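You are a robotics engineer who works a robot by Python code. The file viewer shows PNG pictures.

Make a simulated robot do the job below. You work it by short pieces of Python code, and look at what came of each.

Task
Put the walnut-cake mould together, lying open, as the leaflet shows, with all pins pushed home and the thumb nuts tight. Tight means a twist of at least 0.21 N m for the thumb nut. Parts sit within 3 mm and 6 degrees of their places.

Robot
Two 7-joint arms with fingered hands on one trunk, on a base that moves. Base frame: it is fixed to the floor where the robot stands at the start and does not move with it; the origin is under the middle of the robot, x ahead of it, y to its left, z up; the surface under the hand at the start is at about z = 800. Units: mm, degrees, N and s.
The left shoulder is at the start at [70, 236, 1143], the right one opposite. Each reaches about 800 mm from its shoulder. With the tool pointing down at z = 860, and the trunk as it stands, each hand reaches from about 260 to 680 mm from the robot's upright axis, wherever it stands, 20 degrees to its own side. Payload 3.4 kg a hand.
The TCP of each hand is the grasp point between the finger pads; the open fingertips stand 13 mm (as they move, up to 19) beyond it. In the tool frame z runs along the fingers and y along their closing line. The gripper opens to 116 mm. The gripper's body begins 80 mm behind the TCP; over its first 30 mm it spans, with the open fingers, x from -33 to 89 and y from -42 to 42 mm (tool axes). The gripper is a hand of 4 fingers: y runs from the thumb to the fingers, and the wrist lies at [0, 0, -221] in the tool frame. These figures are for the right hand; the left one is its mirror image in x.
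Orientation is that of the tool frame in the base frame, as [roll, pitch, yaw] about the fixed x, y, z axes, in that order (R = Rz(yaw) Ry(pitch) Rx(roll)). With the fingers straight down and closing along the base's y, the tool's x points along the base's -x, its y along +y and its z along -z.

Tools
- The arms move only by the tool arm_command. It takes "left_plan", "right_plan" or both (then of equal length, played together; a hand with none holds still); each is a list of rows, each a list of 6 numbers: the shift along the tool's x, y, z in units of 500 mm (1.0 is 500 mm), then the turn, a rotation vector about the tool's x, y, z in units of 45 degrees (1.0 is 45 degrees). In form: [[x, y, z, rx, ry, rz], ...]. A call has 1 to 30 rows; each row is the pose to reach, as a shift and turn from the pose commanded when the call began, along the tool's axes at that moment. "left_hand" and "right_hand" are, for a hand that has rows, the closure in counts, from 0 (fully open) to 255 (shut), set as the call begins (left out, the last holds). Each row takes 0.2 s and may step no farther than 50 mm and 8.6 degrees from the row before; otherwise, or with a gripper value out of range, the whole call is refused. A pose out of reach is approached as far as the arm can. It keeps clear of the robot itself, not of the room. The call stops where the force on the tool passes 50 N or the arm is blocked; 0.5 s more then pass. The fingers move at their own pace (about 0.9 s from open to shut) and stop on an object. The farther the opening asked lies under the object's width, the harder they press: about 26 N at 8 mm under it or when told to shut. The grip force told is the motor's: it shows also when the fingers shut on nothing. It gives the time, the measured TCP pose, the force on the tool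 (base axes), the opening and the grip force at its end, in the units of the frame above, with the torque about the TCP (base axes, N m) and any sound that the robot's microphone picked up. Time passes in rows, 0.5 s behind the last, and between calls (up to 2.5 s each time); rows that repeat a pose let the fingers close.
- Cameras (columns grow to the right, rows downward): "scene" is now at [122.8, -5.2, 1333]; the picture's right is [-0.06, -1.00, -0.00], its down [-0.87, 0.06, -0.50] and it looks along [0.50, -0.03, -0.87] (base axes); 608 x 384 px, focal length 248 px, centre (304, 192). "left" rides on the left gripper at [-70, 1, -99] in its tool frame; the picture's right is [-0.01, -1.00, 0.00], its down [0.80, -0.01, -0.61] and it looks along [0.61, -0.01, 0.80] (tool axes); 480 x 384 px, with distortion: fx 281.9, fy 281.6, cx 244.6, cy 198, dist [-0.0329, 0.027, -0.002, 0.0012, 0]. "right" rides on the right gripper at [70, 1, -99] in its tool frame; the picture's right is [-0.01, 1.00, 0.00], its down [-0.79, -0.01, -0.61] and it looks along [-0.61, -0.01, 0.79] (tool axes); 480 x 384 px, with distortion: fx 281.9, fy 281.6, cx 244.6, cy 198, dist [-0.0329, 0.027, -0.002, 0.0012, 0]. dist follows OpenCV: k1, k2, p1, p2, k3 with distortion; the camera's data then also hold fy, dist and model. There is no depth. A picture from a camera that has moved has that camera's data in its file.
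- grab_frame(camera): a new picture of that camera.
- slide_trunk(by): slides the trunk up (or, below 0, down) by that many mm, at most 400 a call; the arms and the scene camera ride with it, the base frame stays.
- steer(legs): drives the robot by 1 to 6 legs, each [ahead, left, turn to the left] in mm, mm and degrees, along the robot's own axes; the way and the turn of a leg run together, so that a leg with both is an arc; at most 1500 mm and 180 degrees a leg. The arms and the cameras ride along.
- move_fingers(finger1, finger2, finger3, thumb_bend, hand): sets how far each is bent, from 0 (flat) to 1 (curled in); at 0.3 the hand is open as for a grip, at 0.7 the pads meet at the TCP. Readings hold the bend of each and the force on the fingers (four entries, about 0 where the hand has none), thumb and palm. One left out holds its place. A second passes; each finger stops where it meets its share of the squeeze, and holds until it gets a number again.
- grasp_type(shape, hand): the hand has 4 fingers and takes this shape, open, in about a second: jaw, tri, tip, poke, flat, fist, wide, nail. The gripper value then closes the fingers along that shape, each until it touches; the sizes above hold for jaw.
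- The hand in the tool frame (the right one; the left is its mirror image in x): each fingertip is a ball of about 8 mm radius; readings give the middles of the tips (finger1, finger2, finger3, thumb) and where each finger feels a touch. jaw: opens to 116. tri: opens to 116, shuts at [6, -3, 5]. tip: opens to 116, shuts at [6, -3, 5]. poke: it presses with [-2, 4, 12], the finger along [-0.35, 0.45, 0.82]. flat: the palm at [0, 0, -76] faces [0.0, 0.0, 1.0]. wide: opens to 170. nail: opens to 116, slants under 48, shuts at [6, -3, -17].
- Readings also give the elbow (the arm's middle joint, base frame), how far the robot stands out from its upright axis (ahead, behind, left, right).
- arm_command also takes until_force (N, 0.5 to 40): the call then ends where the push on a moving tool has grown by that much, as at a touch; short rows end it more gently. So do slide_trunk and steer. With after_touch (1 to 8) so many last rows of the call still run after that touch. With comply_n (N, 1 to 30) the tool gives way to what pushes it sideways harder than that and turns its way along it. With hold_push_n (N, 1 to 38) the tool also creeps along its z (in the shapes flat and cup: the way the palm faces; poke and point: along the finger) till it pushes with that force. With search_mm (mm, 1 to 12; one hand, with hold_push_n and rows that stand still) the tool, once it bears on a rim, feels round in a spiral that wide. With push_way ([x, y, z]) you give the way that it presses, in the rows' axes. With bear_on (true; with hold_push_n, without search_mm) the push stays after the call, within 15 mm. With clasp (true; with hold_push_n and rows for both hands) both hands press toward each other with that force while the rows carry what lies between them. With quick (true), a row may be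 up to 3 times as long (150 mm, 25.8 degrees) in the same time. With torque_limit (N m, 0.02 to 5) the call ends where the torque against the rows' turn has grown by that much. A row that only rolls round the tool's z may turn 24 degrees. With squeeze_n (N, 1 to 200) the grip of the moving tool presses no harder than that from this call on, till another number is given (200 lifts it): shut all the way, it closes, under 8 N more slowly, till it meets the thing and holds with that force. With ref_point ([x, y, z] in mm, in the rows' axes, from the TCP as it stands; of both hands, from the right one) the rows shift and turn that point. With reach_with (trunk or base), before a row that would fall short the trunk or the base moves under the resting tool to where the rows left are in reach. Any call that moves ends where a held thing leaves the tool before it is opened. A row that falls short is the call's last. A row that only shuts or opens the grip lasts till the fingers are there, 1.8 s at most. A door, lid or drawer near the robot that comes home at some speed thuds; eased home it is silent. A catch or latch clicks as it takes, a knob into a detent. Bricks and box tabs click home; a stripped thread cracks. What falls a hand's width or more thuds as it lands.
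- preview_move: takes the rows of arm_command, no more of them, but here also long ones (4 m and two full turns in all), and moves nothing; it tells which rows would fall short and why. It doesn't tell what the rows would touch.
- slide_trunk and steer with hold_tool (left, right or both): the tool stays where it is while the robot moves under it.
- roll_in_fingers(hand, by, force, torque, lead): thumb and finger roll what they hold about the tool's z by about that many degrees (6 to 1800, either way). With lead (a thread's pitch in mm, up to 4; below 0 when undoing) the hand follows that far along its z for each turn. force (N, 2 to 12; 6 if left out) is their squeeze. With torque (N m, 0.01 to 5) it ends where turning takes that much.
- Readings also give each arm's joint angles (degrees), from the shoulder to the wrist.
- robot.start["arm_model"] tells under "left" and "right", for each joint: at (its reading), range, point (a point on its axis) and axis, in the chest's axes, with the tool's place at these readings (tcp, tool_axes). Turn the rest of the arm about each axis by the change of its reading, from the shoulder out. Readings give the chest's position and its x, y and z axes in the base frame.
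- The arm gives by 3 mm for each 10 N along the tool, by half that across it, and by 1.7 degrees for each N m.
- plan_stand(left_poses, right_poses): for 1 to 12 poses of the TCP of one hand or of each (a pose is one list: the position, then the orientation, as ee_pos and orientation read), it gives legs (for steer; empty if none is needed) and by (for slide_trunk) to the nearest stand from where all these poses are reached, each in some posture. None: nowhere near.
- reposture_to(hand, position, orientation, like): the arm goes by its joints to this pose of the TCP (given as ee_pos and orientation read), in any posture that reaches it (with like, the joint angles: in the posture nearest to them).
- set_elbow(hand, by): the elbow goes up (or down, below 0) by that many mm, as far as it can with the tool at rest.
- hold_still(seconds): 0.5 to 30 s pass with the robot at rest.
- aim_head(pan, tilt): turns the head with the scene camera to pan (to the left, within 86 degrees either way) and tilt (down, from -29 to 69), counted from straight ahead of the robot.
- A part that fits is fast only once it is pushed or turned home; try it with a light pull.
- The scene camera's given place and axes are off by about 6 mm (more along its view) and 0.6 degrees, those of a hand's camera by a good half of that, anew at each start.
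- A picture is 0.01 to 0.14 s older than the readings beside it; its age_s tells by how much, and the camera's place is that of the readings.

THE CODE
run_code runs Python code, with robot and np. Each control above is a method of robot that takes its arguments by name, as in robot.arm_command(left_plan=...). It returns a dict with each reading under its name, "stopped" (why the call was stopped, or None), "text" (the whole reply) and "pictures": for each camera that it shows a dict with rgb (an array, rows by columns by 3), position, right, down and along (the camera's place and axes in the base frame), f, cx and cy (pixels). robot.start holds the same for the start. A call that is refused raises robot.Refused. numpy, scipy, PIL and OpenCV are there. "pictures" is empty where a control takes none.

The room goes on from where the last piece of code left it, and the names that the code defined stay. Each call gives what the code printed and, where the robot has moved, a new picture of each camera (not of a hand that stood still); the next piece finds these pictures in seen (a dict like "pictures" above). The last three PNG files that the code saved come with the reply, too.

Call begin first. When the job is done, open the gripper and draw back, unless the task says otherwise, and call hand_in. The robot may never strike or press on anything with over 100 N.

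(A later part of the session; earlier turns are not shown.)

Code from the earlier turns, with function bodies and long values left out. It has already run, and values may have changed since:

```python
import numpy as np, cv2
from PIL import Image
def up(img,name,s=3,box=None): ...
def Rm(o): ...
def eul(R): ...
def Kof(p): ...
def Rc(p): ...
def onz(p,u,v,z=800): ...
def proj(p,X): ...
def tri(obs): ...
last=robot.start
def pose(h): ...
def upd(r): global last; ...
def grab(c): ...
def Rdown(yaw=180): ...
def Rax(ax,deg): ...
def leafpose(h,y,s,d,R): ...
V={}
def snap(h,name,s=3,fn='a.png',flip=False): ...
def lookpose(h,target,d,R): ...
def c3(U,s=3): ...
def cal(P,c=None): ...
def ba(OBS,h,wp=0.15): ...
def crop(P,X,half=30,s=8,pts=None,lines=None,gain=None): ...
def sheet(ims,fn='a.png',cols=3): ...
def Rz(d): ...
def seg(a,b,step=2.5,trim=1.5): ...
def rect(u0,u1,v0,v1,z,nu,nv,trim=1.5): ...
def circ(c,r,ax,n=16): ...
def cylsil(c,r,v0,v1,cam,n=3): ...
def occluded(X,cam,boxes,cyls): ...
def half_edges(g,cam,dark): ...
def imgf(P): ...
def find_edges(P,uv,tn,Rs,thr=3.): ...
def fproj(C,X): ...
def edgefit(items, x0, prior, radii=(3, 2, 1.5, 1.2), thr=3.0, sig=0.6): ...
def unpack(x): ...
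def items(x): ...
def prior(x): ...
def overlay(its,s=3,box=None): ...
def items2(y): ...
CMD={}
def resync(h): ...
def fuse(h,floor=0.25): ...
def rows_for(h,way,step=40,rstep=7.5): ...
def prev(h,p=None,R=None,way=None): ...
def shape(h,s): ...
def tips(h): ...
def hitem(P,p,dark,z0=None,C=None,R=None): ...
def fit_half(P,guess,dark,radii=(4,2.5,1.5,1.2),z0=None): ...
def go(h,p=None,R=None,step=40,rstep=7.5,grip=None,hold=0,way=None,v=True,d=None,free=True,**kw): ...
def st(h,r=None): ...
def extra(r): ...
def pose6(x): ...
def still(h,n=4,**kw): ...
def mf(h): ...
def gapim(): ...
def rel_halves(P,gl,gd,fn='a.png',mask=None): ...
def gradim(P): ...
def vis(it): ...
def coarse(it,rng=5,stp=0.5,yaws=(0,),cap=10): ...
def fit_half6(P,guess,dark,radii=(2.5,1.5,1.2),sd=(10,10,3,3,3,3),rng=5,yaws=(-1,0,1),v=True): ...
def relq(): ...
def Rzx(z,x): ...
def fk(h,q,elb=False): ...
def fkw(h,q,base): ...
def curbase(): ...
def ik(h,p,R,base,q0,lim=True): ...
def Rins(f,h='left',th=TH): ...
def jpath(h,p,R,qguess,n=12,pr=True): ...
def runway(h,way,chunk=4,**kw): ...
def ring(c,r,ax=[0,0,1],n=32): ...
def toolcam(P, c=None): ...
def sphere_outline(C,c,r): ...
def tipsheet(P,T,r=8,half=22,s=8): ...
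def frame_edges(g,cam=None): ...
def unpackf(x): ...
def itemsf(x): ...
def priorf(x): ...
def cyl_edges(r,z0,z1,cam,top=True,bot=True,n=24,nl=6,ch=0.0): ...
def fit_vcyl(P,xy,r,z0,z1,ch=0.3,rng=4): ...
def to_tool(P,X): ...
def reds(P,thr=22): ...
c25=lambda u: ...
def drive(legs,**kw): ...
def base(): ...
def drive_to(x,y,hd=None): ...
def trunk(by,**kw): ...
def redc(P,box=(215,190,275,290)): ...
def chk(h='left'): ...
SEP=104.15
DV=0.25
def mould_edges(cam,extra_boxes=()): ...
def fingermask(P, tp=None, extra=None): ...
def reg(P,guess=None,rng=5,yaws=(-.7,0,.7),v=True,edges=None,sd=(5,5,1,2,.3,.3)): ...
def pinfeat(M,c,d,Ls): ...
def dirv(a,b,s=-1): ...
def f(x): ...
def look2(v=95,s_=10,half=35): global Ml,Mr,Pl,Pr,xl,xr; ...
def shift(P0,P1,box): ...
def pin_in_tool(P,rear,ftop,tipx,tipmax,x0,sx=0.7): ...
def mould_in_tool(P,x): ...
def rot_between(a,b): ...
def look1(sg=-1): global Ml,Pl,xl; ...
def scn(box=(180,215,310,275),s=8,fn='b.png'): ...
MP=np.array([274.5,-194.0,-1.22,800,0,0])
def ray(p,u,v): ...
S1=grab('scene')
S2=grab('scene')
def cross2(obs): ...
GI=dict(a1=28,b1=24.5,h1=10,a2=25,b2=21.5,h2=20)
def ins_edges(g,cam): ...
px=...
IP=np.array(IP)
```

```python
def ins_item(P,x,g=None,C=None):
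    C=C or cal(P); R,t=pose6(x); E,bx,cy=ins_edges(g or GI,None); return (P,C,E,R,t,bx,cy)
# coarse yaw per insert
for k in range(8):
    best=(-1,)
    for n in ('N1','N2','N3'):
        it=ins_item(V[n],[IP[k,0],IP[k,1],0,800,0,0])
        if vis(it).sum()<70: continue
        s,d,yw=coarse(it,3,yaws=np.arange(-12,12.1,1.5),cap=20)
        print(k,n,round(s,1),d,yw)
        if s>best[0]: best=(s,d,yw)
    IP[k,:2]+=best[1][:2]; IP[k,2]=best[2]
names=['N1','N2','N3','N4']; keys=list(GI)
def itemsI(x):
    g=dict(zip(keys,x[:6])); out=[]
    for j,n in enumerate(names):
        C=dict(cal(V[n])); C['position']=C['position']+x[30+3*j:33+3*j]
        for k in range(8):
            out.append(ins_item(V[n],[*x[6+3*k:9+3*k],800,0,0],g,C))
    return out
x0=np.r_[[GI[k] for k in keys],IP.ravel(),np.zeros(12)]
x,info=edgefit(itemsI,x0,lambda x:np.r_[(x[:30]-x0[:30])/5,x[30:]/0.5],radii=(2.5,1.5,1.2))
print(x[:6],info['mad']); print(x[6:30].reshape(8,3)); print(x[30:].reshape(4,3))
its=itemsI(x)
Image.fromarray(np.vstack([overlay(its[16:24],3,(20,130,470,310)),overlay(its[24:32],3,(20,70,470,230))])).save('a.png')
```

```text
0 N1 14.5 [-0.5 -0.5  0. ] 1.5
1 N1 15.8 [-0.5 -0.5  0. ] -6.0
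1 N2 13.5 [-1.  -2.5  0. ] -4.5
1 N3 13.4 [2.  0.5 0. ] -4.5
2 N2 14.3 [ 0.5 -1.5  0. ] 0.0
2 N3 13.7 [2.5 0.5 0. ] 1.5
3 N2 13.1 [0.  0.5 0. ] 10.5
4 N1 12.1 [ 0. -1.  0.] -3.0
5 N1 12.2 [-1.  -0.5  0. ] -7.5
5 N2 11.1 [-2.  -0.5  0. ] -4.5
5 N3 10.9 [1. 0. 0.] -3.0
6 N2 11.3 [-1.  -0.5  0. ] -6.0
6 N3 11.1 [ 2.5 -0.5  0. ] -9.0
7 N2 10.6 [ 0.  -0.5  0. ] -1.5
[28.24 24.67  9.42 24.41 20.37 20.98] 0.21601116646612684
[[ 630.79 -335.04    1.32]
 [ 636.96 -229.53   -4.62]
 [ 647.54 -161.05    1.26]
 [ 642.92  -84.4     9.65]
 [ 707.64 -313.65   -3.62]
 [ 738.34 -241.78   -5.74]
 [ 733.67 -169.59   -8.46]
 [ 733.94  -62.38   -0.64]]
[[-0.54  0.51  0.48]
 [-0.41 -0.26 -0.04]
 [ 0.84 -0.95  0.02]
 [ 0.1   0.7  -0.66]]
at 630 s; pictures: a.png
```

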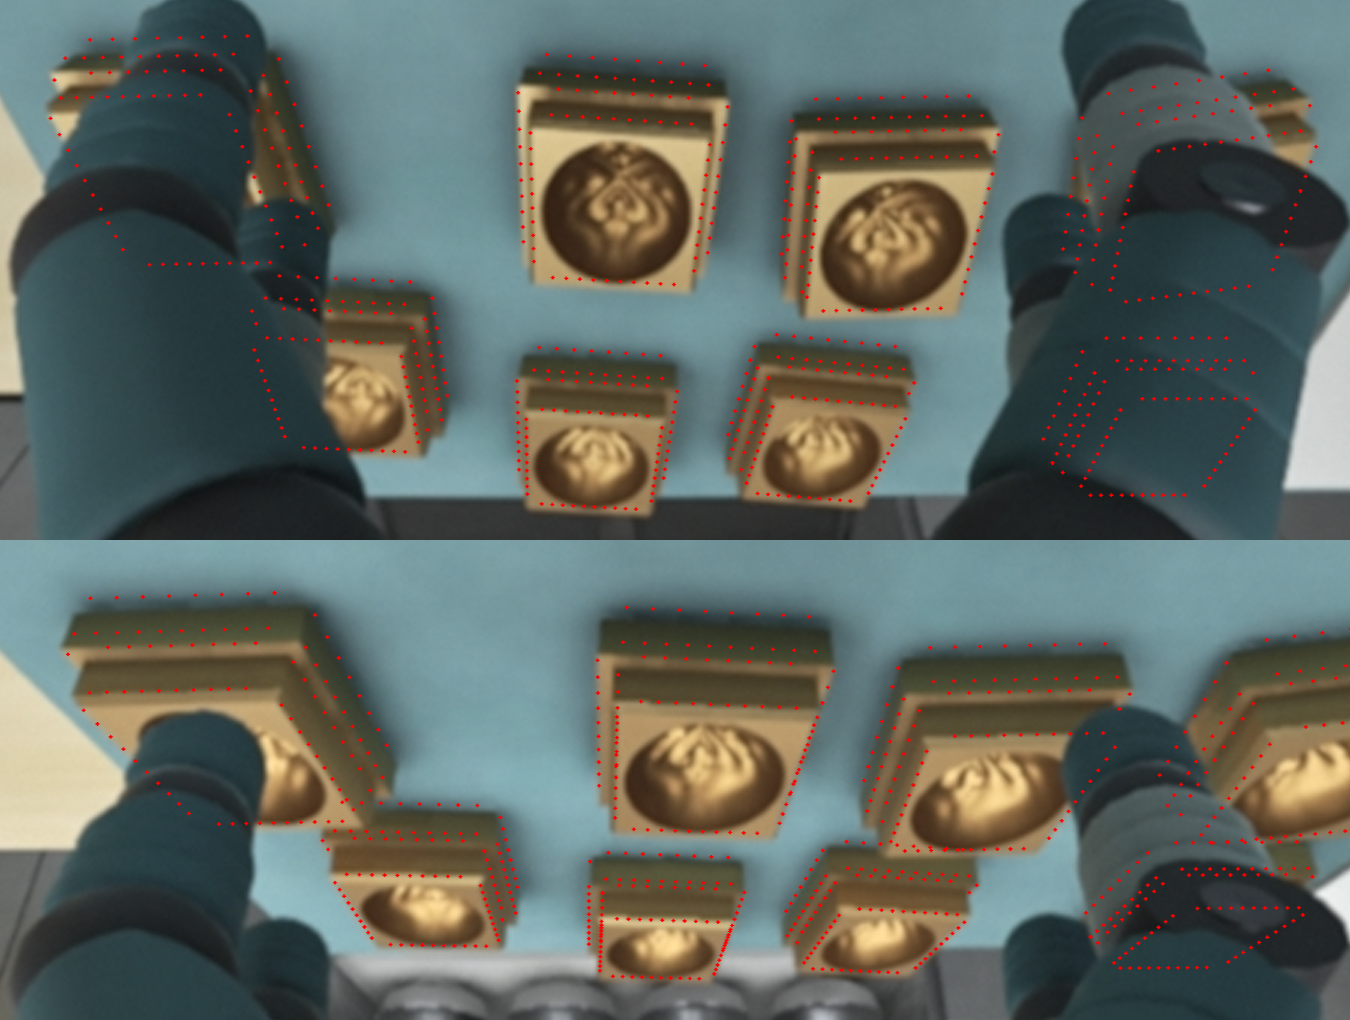

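```python
C3=cal(V['N3']);C4=cal(V['N4'])
f3=lambda u,v:(C3,20+(u+.5)/3-.5,130+(v+.5)/3-.5); f4=lambda u,v:(C4,20+(u+.5)/3-.5,70+(v-540+.5)/3-.5)
for nm,a,b in [('botL',(522,69),(601,619)),('botR',(724,82),(830,630)),('flL',(516,87),(597,654)),('flR',(729,100),(833,666)),('bbL',(531,101),(614,669)),('bbR',(713,112),(814,680)),('tL',(529,122),(612,699)),('tR',(714,134),(817,709)),('fL',(533,284),(615,832)),('fR',(692,292),(777,838))]:
    print(nm,tri([f3(*a),f4(*b)]))
```

```text
botL (array([ 610.17, -251.84,  800.73]), [[-0.6, 0.2], [0.7, -0.3]])
botR (array([ 614.27, -203.21,  800.33]), [[-0.9, 0.4], [1.1, -0.4]])
flL (array([ 609.64, -252.05,  810.59]), [[-1.0, 0.3], [1.1, -0.4]])
flR (array([ 613.47, -203.09,  810.71]), [[-1.7, 0.6], [2.0, -0.7]])
bbL (array([ 612.66, -248.75,  811.84]), [[-1.1, 0.3], [1.2, -0.4]])
bbR (array([ 615.63, -206.85,  812.49]), [[-1.7, 0.6], [2.0, -0.7]])
tL (array([ 614.82, -248.92,  817.72]), [[-1.5, 0.4], [1.6, -0.5]])
tR (array([ 617.95, -206.57,  818.25]), [[-1.4, 0.5], [1.6, -0.5]])
fL (array([ 661.47, -251.9 ,  821.35]), [[-0.8, 0.2], [0.8, -0.3]])
fR (array([ 663.55, -210.79,  822.33]), [[-0.8, 0.3], [0.8, -0.3]])
at 630 s; pictures: none, as the robot has not moved
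```

```python
IP0=x[6:30].reshape(8,3).copy()
GI=dict(a1=28.1,b1=24.6,h1=10.5,a2=24.9,b2=21.3,h2=20.3)
offs=[]
for n in names:
    C=cal(V[n]); its=[ins_item(V[n],[*IP0[k],800,0,0]) for k in range(8)]
    Es=[]
    for it in its:
        E=it[2][vis(it)]; Es.append(np.c_[E[:,:3]@it[3].T+it[4],E[:,3:]@it[3].T])
    s,d,_=coarse((V[n],C,np.vstack(Es),np.eye(3),np.zeros(3),[],[]),5,cap=25); print(n,s,d); offs.append(-d)
x0=np.r_[[GI[k] for k in keys],IP0.ravel(),np.ravel(offs)]
x,info=edgefit(itemsI,x0,lambda x:np.r_[(x[:30]-x0[:30])/3,(x[30:]-x0[30:])/1.0],radii=(1.5,1.2,1.2))
print(x[:6],info['mad']); print(x[6:30].reshape(8,3)); print(x[30:].reshape(4,3))
its=itemsI(x)
Image.fromarray(np.vstack([overlay(its[0:8],3,(20,140,470,280)),overlay(its[16:24],3,(20,130,470,310)),overlay(its[24:32],3,(20,70,470,230))])).save('a.png')
```

```text
N1 14.14254004144949 [-0.5 -0.5  0. ]
N2 12.702507791654897 [-0.5  0.   0. ]
N3 12.082532146678135 [2. 1. 0.]
N4 10.568141787701991 [ 2.5 -1.   0. ]
[28.72 24.8  10.15 25.27 20.35 19.56] 0.21576317246256613
[[ 631.63 -334.93    1.43]
 [ 637.71 -229.65   -4.76]
 [ 648.35 -160.78    1.38]
 [ 643.5   -84.09    9.47]
 [ 708.22 -313.83   -3.81]
 [ 738.46 -241.79   -5.78]
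 [ 734.12 -169.59   -8.42]
 [ 734.07  -62.03   -0.99]]
[[ 0.06  0.48  0.19]
 [ 0.05 -0.   -0.11]
 [-1.64 -0.83 -0.43]
 [-2.44  0.78 -0.61]]
at 630 s; pictures: a.png
```

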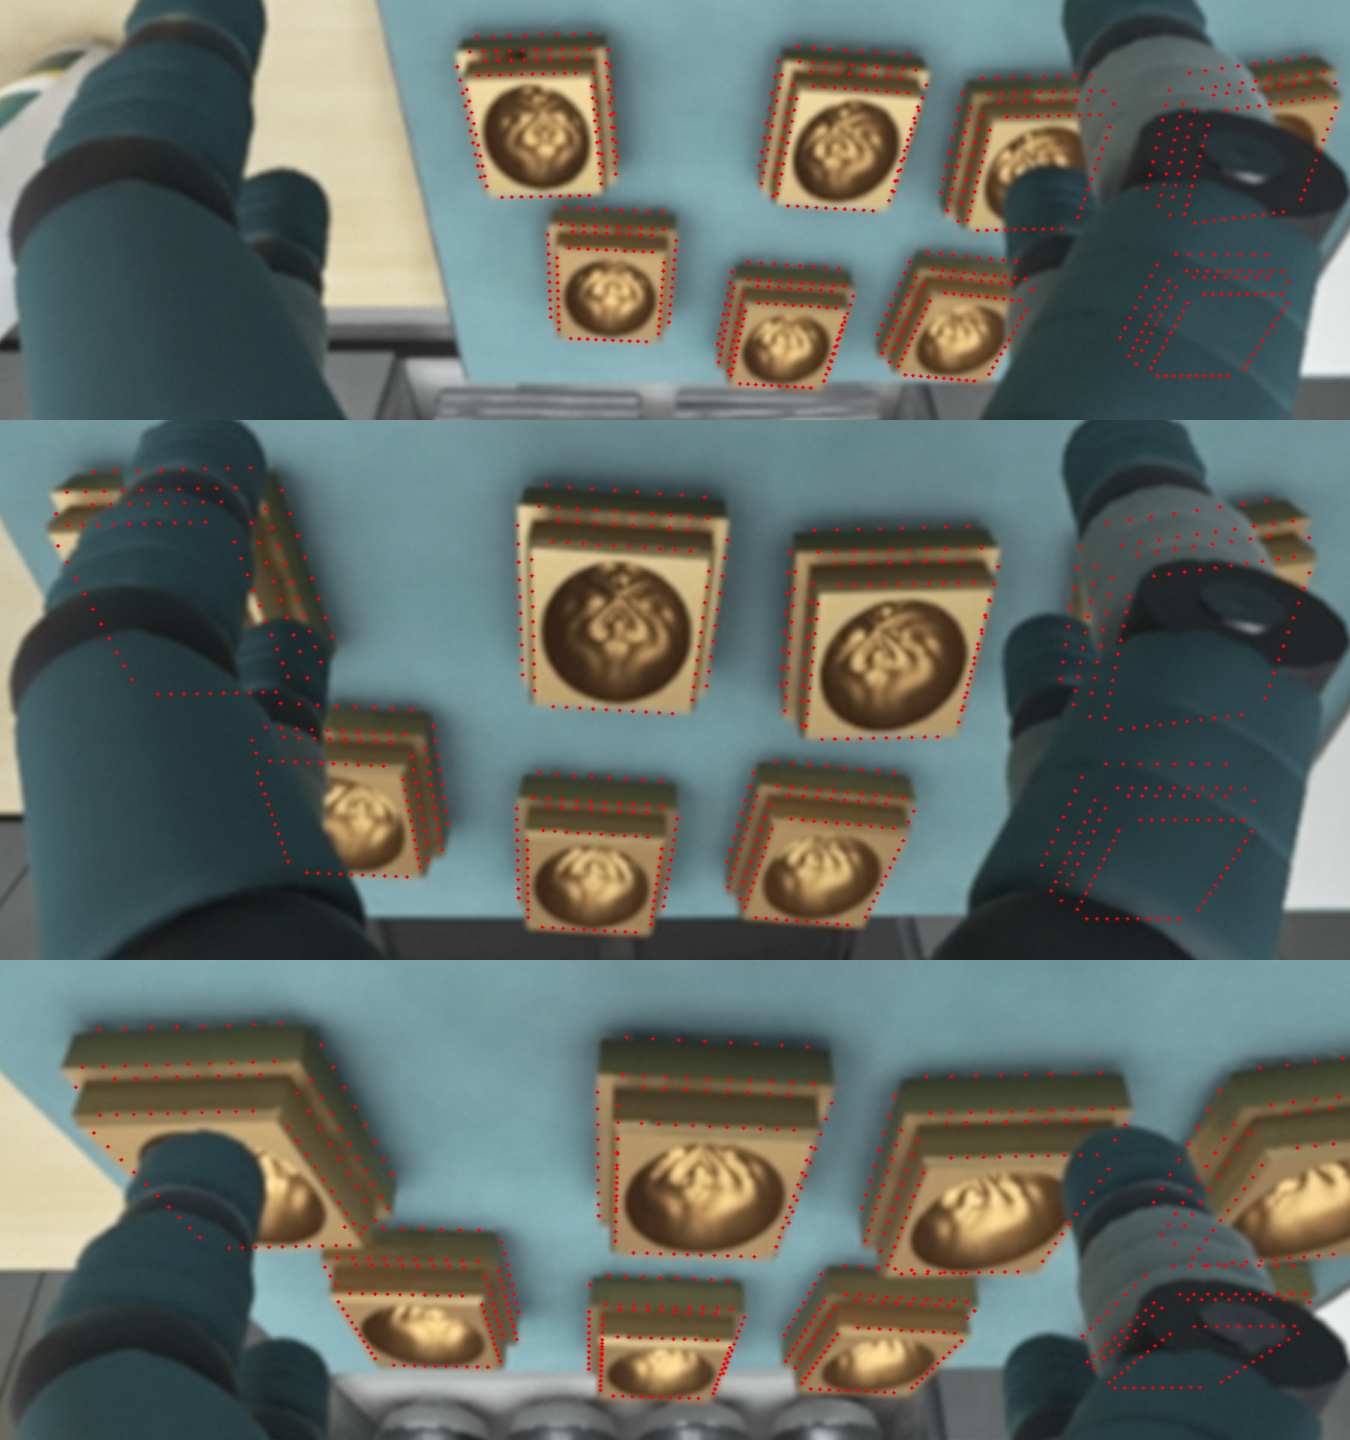

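```python
IP=x[6:30].reshape(8,3).copy(); IP[:,0]+=1.5
GI=dict(a1=28.1,b1=24.6,h1=10.2,a2=24.9,b2=21.4,h2=19.7)
S3=seen['scene']
print('leaflet top right',tri([(S1,303,77),(S2,304,52),(S3,301.5,52)]),'bottom',onz(S3,302,168,800),onz(S1,302.5,171.5,800))
print('bottle top',tri([(S1,487,103),(S2,468,76),(S3,528,84)]),'foot',onz(S1,440,168,800))
def pocket(k,x=None):
    R_,t_=pose6(MP if x is None else x); return R_@np.array([0 if k<4 else SEP,(1.5-k%4)*54+(0 if k<4 else DV),0])+t_
q0=np.array([65,55,-70,100,80,-85,-90.])
for bs in ([-15,-60,1220,35],[-15,-90,1250,50],[-15,-90,1250,65]):
    print('--',bs)
    for nm,p in [('i%d'%k,[*IP[k,:2],822]) for k in (0,2,4,5,7)]+[('p%d'%k,pocket(k)+[0,0,33]) for k in (0,3,4,7)]:
        q,e=ik('right',np.array(p),Rdown(270),bs,q0,lim=False); print(nm,np.round(q),round(e,1))
```

```text
leaflet top right (array([ 730.95,  -20.38, 1072.93]), [[-0.1, 0.1], [-0.4, 0.7], [0.5, -1.0]]) bottom [600.41 -19.33 800.  ] [599.74 -18.09 800.  ]
bottle top (array([ 659.99, -550.19, 1034.31]), [[-0.9, 0.2], [0.4, 0.2], [0.6, -0.6]]) foot [ 615.05 -508.11  800.  ]
-- [-15, -60, 1220, 35]
i0 [  49.   82.  -77.   70.   95.  -62. -159.] 0.0
i2 [  56.   62.  -74.   68.   81.  -72. -139.] 0.0
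i4 [  56.   58.  -67.   30.   86.  -72. -175.] 0.0
i5 [  64.   41.  -62.   11.   75.  -72. -177.] 8.1
i7 [  70.   25.  -73.   11.   78.  -69. -159.] 17.4
p0 [ 12.  69. -60. 144.  43. -84. -75.] 11.5
p3 [ -5. 116. -71. 144.  33. -25. -76.] 25.1
p4 [ 48.  80. -84. 133.  59. -70. -86.] 0.0
p7 [  46.  113.  -97.  136.   62.  -46. -111.] 0.0
-- [-15, -90, 1250, 50]
i0 [  52.   97. -102.   75.  113.  -45. -163.] 0.0
i2 [  47.   81.  -79.   77.   91.  -57. -136.] 0.0
i4 [  34.   79.  -71.   44.  112.  -59. -173.] 0.0
i5 [  44.   65.  -63.   30.   95.  -67. -171.] 0.0
i7 [  61.   40.  -66.   13.   80.  -70. -160.] 0.4
p0 [ -4.  78. -56. 144.  33. -72. -60.] 11.2
p3 [  27.  112. -120.  144.   -2.  -33.  -49.] 9.6
p4 [ 43.  92. -92. 136.  51. -57. -74.] 0.0
p7 [  42.  119. -113.  136.   46.  -31.  -93.] 0.0
-- [-15, -90, 1250, 65]
i0 [  75.  116. -131.   72.  122.  -42. -175.] 0.1
i2 [  54.  101. -104.   82.  108.  -43. -143.] 0.0
i4 [  52.   91. -130.   44.  164.  -48. -195.] 0.2
i5 [  20.   85.  -79.   38.  141.  -54. -180.] 0.0
i7 [  40.   75.  -70.   46.  102.  -61. -149.] 0.0
p0 [-41.  95. -36. 144.  20. -48. -34.] 29.3
p3 [  13.  105. -130.  141.  -40.  -42.   -4.] 0.0
p4 [  44.  111. -109.  141.   40.  -42.  -65.] 0.0
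p7 [  39.  128. -131.  132.   17.  -14.  -65.] 0.1
at 630 s; pictures: none, as the robot has not moved
```

```python
r=go('right',[500,-260,950],Rdown(180),step=40)
r=go('left',d=[30,0,70],step=40)
drive_to(-15,-60,16)
print(pose('right'),last['right_joint angles'],last['chest position'],last['left_elbow'])
```

```text
r t 631.4 pos [ 498.7 -260.4  948.2] ori [180.    0.1 179.8] F [0.3, -0.7, 0.5] M [0.01, 0.02, -0.05] gap 115.3 ff 0.0
l t 632.3 pos [ 322.8  316.7 1021.4] ori [179.9  -0.1 150.3] F [0.7, -0.2, 0.5] M [0.03, 0.0, 0.03] gap 115.5 ff 0.0
base [-11.4, -63.3, 16.2] stop None [558.0, 263.0, 576.0, 494.0]
(array([ 536.2, -146.3,  947.4]), array([[-0.96, -0.27, -0.  ],
       [-0.27,  0.96,  0.  ],
       [-0.  ,  0.  , -1.  ]])) [73.7, 47.7, -67.9, 94.2, 79.6, -100.5, -46.4] [-13.2, -61.3, 1166.4] [-79.1, 452.8, 1174.7]
at 634 s; pictures: scene, right, left
```

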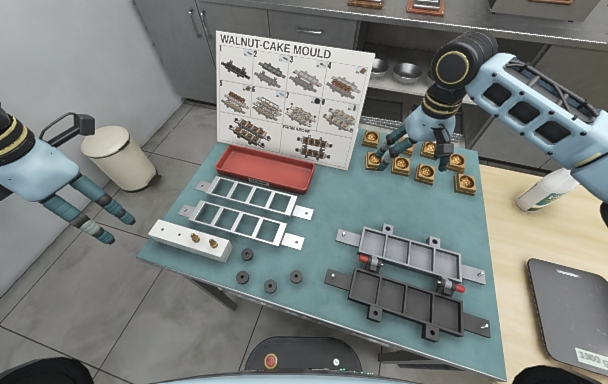

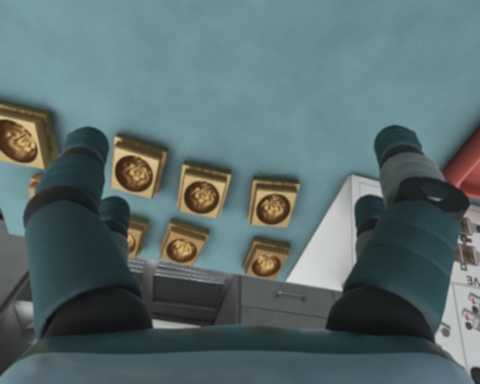

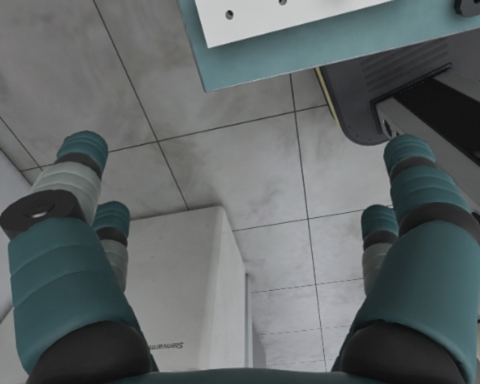

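```python
def fit_ins(P,x0,sd=(3,3,3,1,.3,.3),rng=3,yaws=(-1.5,0,1.5),C=None,v=True,radii=(2,1.5,1.2)):
    C=C or cal(P); x0=np.array(x0,float)
    it=lambda x:[ins_item(P,x,None,C)]
    if rng:
        s,d,yw=coarse(it(x0)[0],rng,yaws=yaws,cap=25); x0[:2]+=d[:2]; x0[2]+=yw
    x,info=edgefit(it,x0,lambda x:(x-x0)/np.array(sd),radii=radii)
    if v: print('ins',x,info['n'],round(info['mad'],2))
    return x,it(x)[0]
def shot(h,name='tmp'):
    P=snap(h,name,fn=None); P['tips']=tips(h); P['mask']=fingermask(P); return P
def show(its,box=(140,110,350,320),s=4,fn='a.png'):
    im=overlay(its,s,box); 
    if fn: Image.fromarray(im).save(fn)
    return im
k=0
r=go('right',[IP[k,0],IP[k,1],900],Rdown(180+IP[k,2]),step=40,grip=105)
r=go('right',[IP[k,0],IP[k,1],850],step=25,hold=1)
P=shot('right'); xi,it=fit_ins(P,[*IP[k],800,0,0]); show([it],(120,70,370,320))
print(tips('right'),last['right_joint angles'],last['right_elbow'])
```

```text
r t 636.8 pos [ 633.7 -333.   899.2] ori [-180.     0.  -178.7] F [-0.1, 1.3, 0.6] M [0.01, -0.01, 0.02] gap 68.4 ff 0.1
r t 637.9 pos [ 634.5 -333.9  848.3] ori [-180.    -0.1 -178.7] F [-0.4, 0.6, 0.5] M [0.0, 0.01, 0.0] gap 68.5 ff 0.1
ins [ 631.37 -334.21    1.16  800.08   -0.     -0.35] [85] 0.14
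[[ 19.2  41.9   6.2]
 [-18.8  41.9   5.5]
 [-18.6 -41.9   5. ]
 [ 19.3 -41.9   5.4]] [66.1, 53.3, -67.9, 60.3, 76.5, -85.2, -70.5] [342.8, -415.3, 1105.2]
at 638 s; pictures: scene, right, a.png
```

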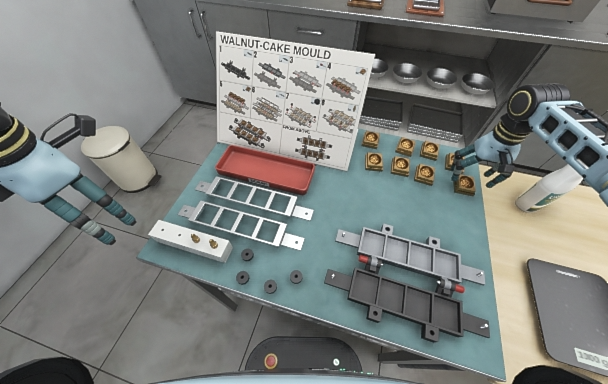

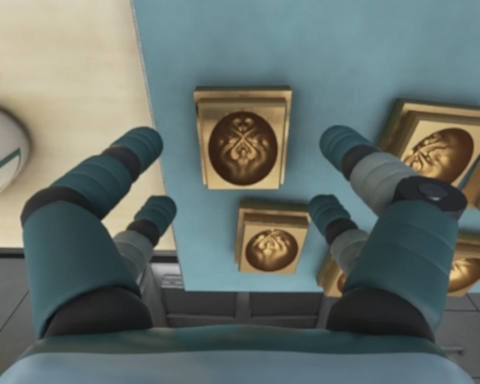

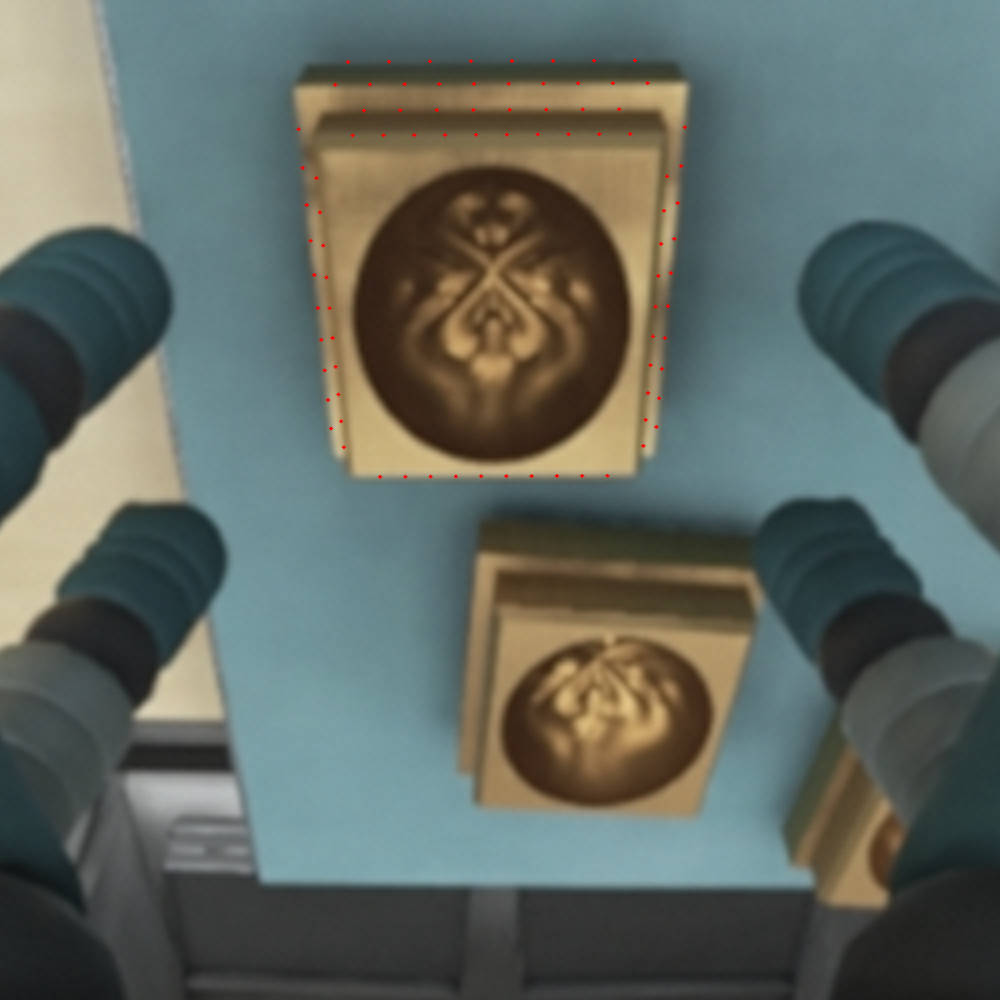

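```python
V['N5']=P
r=go('right',[IP[k,0]-12,IP[k,1],838],Rm([180,28,181.4]),step=25,hold=1,grip=60)
P6=shot('right','N6')
sheet([crop(V['N5'],[244,105],55,7),crop(P6,[IP[k,0]-20,IP[k,1],812],55,7)],cols=2)
```

```text
r t 639.4 pos [ 622.  -334.2  839.6] ori [ 179.9   28.1 -178.7] F [0.5, 0.0, -0.4] M [-0.01, -0.02, -0.02] gap 89.3 ff 0.0
at 639 s; pictures: scene, right, a.png
```

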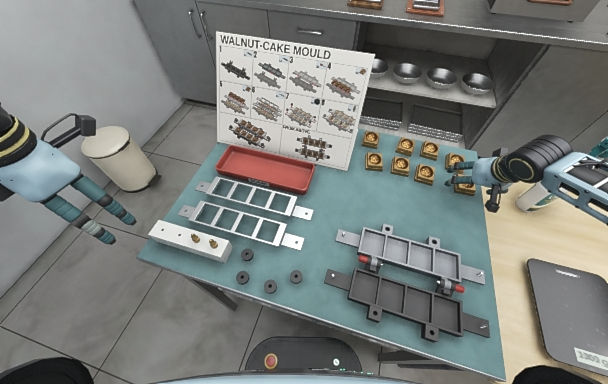

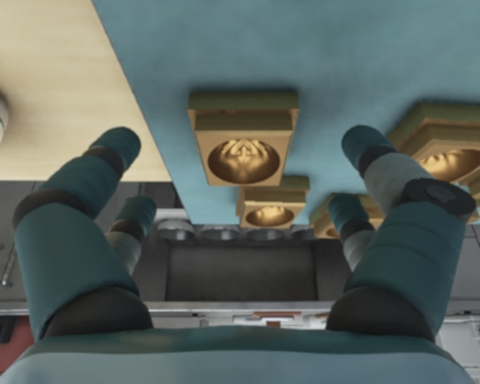

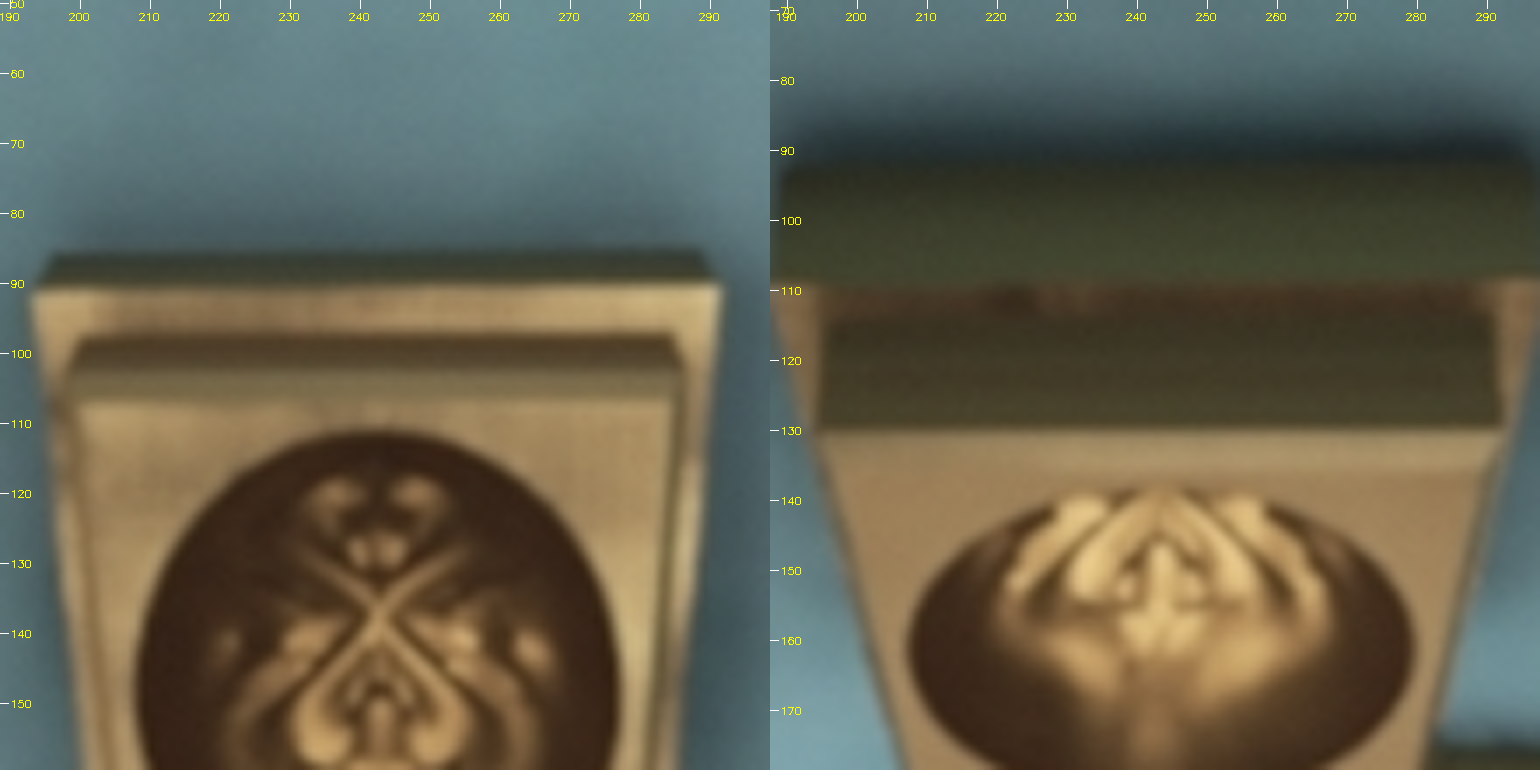

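```python
GI=dict(a1=28.1,b1=24.6,h1=10.0,a2=24.9,b2=21.5,h2=19.0,a3=23.4,b3=20.0,h3=20.5); keys=list(GI)
def ins_edges(g,cam):
    a1,b1,h1,a2,b2,h2,a3,b3,h3=[g[k] for k in keys]
    E=[rect(-a1,a1,-b1,b1,h1,12,12,2),rect(-a2,a2,-b2,b2,h2,10,10,2),rect(-a3,a3,-b3,b3,h3,10,10,2),rect(-a2,a2,-b2,b2,h1+.05,8,8,3),rect(-a1,a1,-b1,b1,0.05,10,10,2)]
    if 'ca' in GC:
        th=np.radians(np.arange(0,360,10)); T=np.c_[-GC['ca']*np.sin(th),GC['cb']*np.cos(th),0*th]; T/=np.linalg.norm(T,axis=1)[:,None]
        E.append(np.c_[g.get('ca',GC['ca'])*np.cos(th),g.get('cb',GC['cb'])*np.sin(th),0*th+h3,T])
    return np.vstack(E),[([-a1,-b1,0],[a1,b1,h1]),([-a2,-b2,h1],[a2,b2,h2]),([-a3,-b3,h2],[a3,b3,h3])],[]
GC=dict(ca=21.3,cb=18.0)
PP=[V['N5'],V['N6']]
xs=[fit_ins(P,[631.4,-334.2,1.2,800,0,0],sd=(3,3,3,1,.5,.5),rng=4)[0] for P in PP]
def itemsI(x):
    g=dict(zip(keys+['ca','cb'],x[:11])); return [ins_item(P,x[11+6*j:17+6*j],g) for j,P in enumerate(PP)]
x0=np.r_[[GI[k] for k in keys],21.3,18,np.ravel(xs)]
pr=lambda x:np.r_[(x[:11]-x0[:11])/1.5,(x[11:17]-x[17:23])/[1,1,.3,.7,.25,.25],(x[[14,20]]-800)/0.6,x[[15,16,21,22]]/.25]
x,info=edgefit(itemsI,x0,pr,radii=(2,1.5,1.2,1.2)); print(dict(zip(keys+['ca','cb'],np.round(x[:11],2))),x[11:].reshape(2,6),info['mad'])
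its=itemsI(x); sheet([overlay([its[0]],5,(170,70,320,200)),overlay([its[1]],5,(170,70,320,200))],cols=2)
```

```text
ins [ 631.41 -334.21    1.22  800.94    0.04   -1.1 ] [169] 0.19
ins [ 631.47 -334.12    1.64  801.9     0.28   -0.6 ] [130] 0.22
{'a1': np.float64(28.18), 'b1': np.float64(24.58), 'h1': np.float64(9.95), 'a2': np.float64(25.23), 'b2': np.float64(21.72), 'h2': np.float64(19.05), 'a3': np.float64(23.9), 'b3': np.float64(20.13), 'h3': np.float64(20.88), 'ca': np.float64(21.77), 'cb': np.float64(18.31)} [[ 631.6  -334.21    1.23  799.9     0.07   -0.11]
 [ 632.51 -334.2     1.3   800.85    0.07   -0.03]] 0.11938223992298909
at 639 s; pictures: a.png
```

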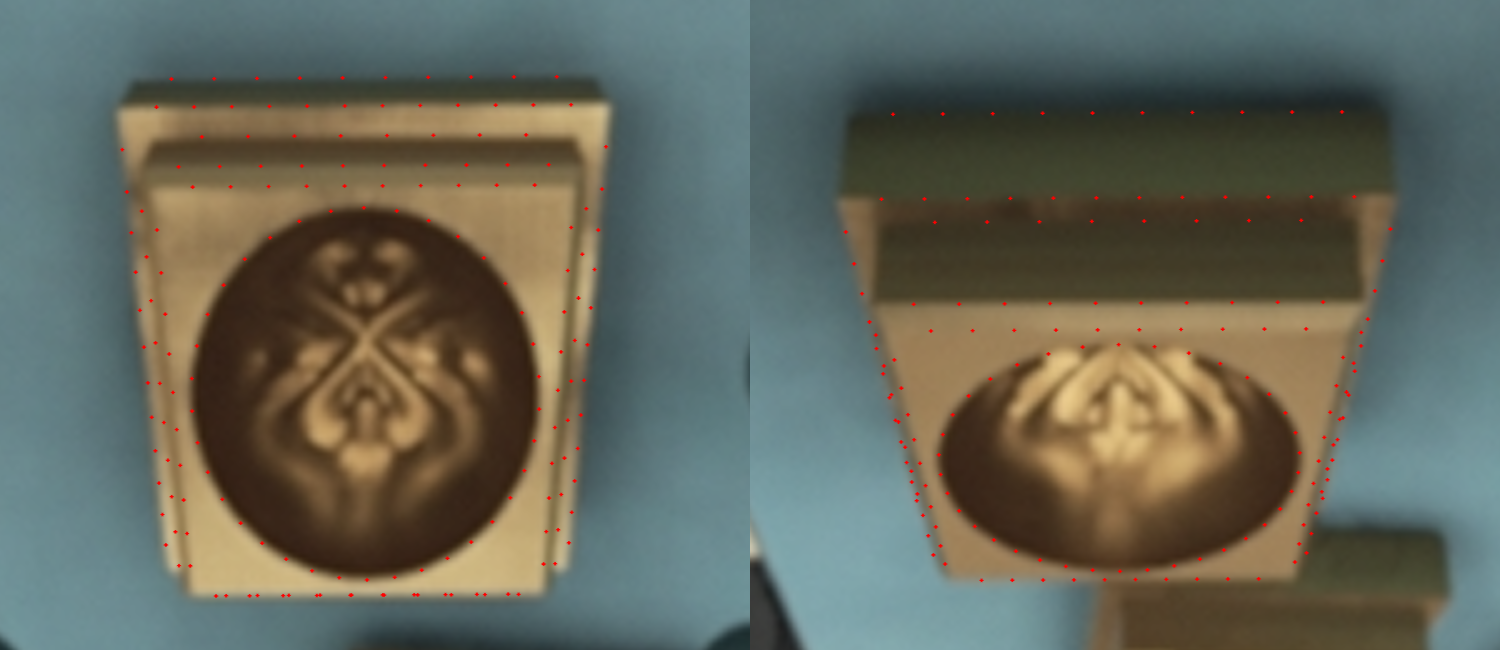

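```python
GI=dict(zip(keys,[28.15,24.6,10.0,25.15,21.65,19.05,23.75,20.15,20.9])); GC=dict(ca=21.75,cb=18.3)
IP[0]=[632,-334.2,1.25]
r=go('right',[560,-300,930],Rdown(180),step=40,grip=0)
ims=[cv2.putText(np.ascontiguousarray(V[n]['rgb']).copy(),n,(10,30),0,1,(255,0,0),2) for n in ['L1','L2','L3','L4','L5','R1','R2','R3','R4']]
sheet(ims,cols=3)
```

```text
r t 640.8 pos [ 560.6 -300.4  932.3] ori [-180.    0.  180.] F [0.8, 0.4, -0.9] M [0.05, 0.0, 0.01] gap 115.7 ff 0.1
at 641 s; pictures: scene, right, a.png
```

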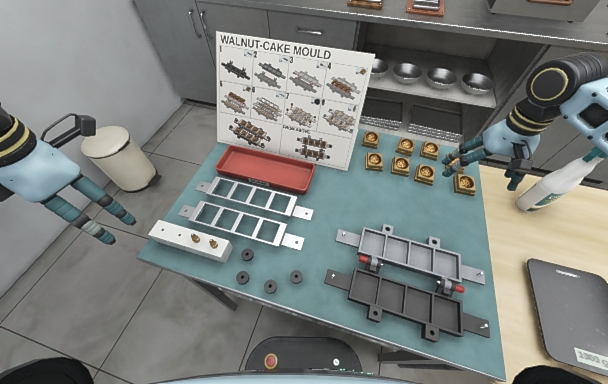

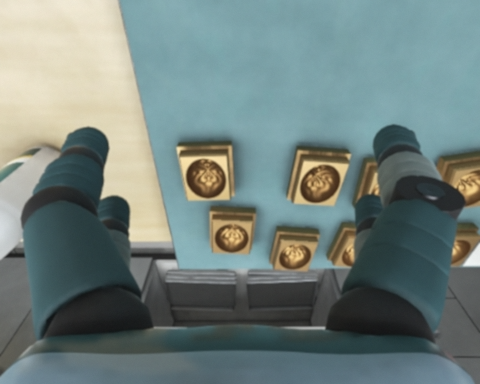

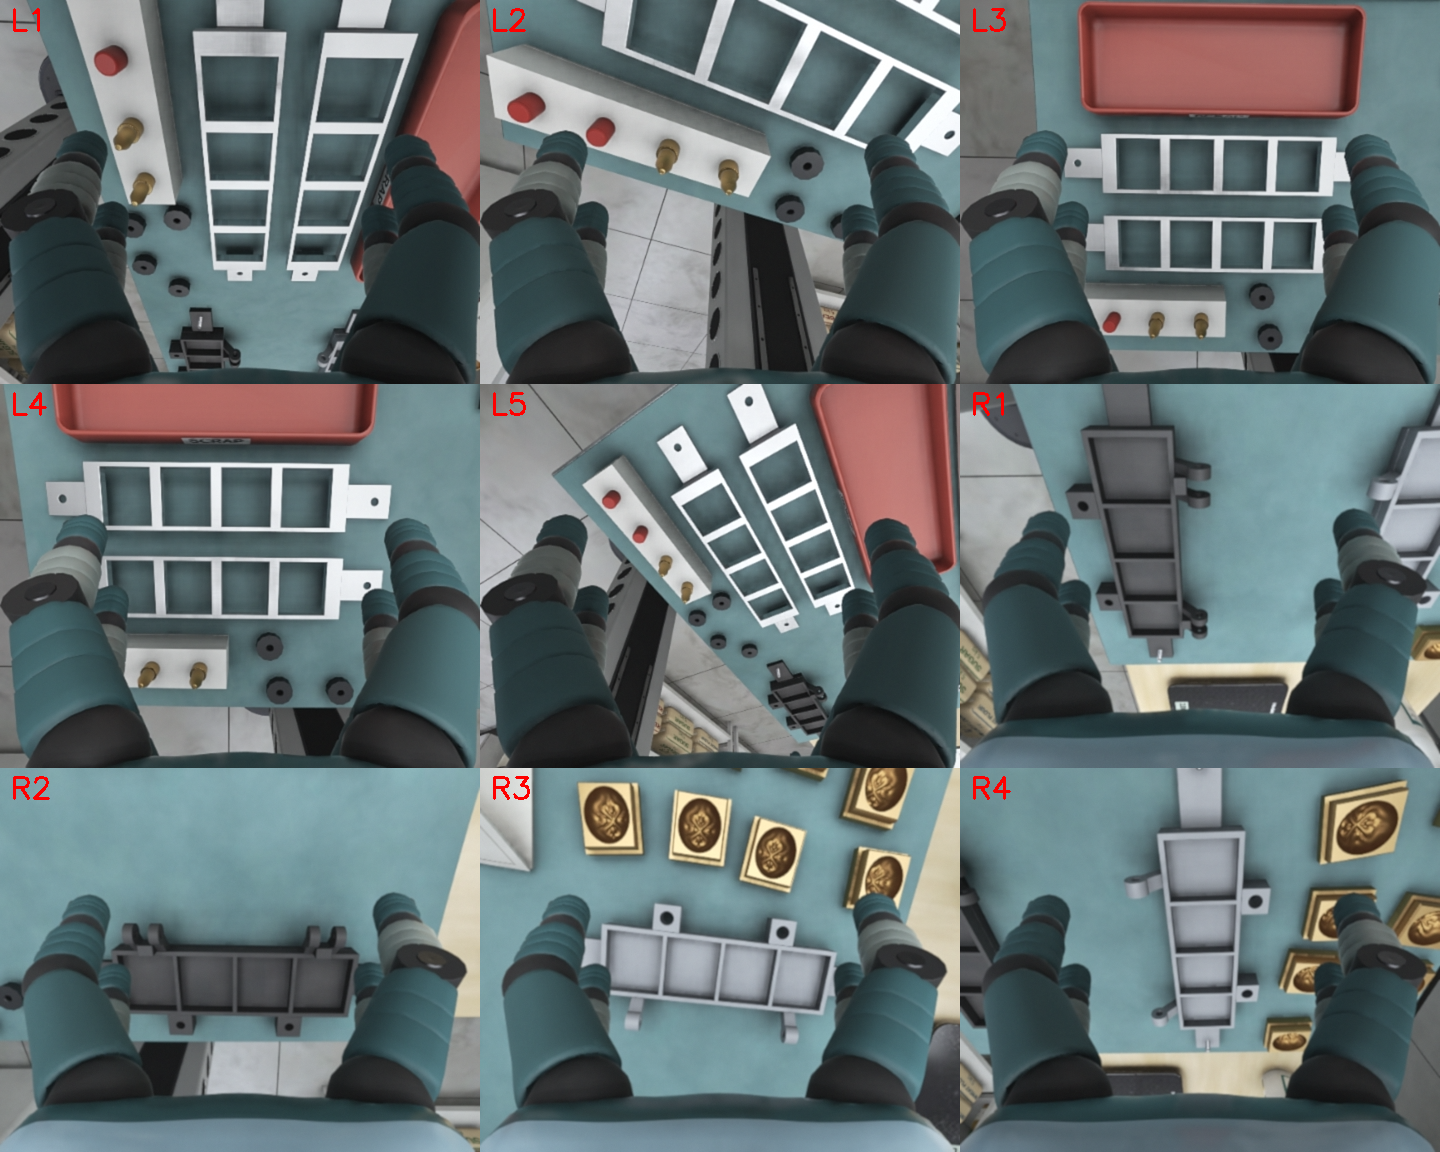

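```python
H='right'
def nudge(h,P,Rn,pn,**kw):
    # move so that the tool, read as P['tcp'],P['ori'] in that picture, comes to (pn,Rn)
    dR=Rn@Rm(P['ori']).T
    return go(h,CMD[h][0]+(np.array(pn)-P['tcp']),dR@CMD[h][1],**kw)
def hover_ins(k,yaw,g,h='right'):
    go(h,[IP[k,0],IP[k,1],895],Rdown(yaw+IP[k,2]),step=40,grip=g,v=False)
    go(h,[IP[k,0],IP[k,1],846],step=25,hold=1,v=False)
    P=shot(h); xi,it=fit_ins(P,[*IP[k],800,0,0],sd=(3,3,3,.7,.25,.25),rng=4,yaws=(-3,-1.5,0,1.5,3)); return P,xi,it
def grab_ins(P,xi,yaw,h='right',sq=16):
    zt=0.5*xi[3]+400
    r=nudge(h,P,Rdown(yaw+xi[2]),[xi[0],xi[1],zt+30],step=10,v=False)
    r=go(h,d=[0,0,-8.5],step=3,until_force=4,hold=1)
    if r.get('stopped'): return r
    r=go(h,d=[0,0,0],grip=255,squeeze_n=sq,hold=3,free=False)
    print(r['right_finger forces'] if h=='right' else r['left_finger forces'],tips(h).tolist())
    return r
k=0
P,xi,it=hover_ins(k,180,125)
a=show([it],(120,70,370,320),3,None)
r=grab_ins(P,xi,180)
P=shot(H); x2,it=fit_ins(P,xi,sd=(3,3,3,.7,.25,.25)); b=show([it],(120,70,370,320),3,None); sheet([a,b],cols=2)
```

```text
ins [ 632.64 -334.29    1.54  800.02    0.02   -0.23] [165] 0.14
r t 644.7 pos [ 632.9 -333.3  821.4] ori [-179.8   -0.1 -178.5] F [-0.2, 0.1, -0.6] M [0.01, 0.02, -0.02] gap 58.4 ff 0.0
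r t 646.9 pos [ 632.8 -333.3  821.9] ori [-179.9    0.2 -178.4] F [0.4, -0.9, 1.2] M [0.0, -0.03, 0.04] gap 38.9 ff 13.3
  >> right_touch: [[18.5, 22.0, 4.9], [-19.0, 22.2, 5.2], [-18.9, -21.3, 4.7], [19.3, -21.3, 5.3]]
[9.9, 9.9, 9.4, 0.1, 10.7, 0.1] [[19.1, 26.6, 4.5], [-18.8, 26.7, 3.4], [-18.8, -27.5, 3.9], [19.0, -25.9, 3.7]]
ins [ 631.72 -334.87    1.31  799.54   -0.02   -0.19] [102] 0.14
at 647 s; pictures: scene, right, a.png
```

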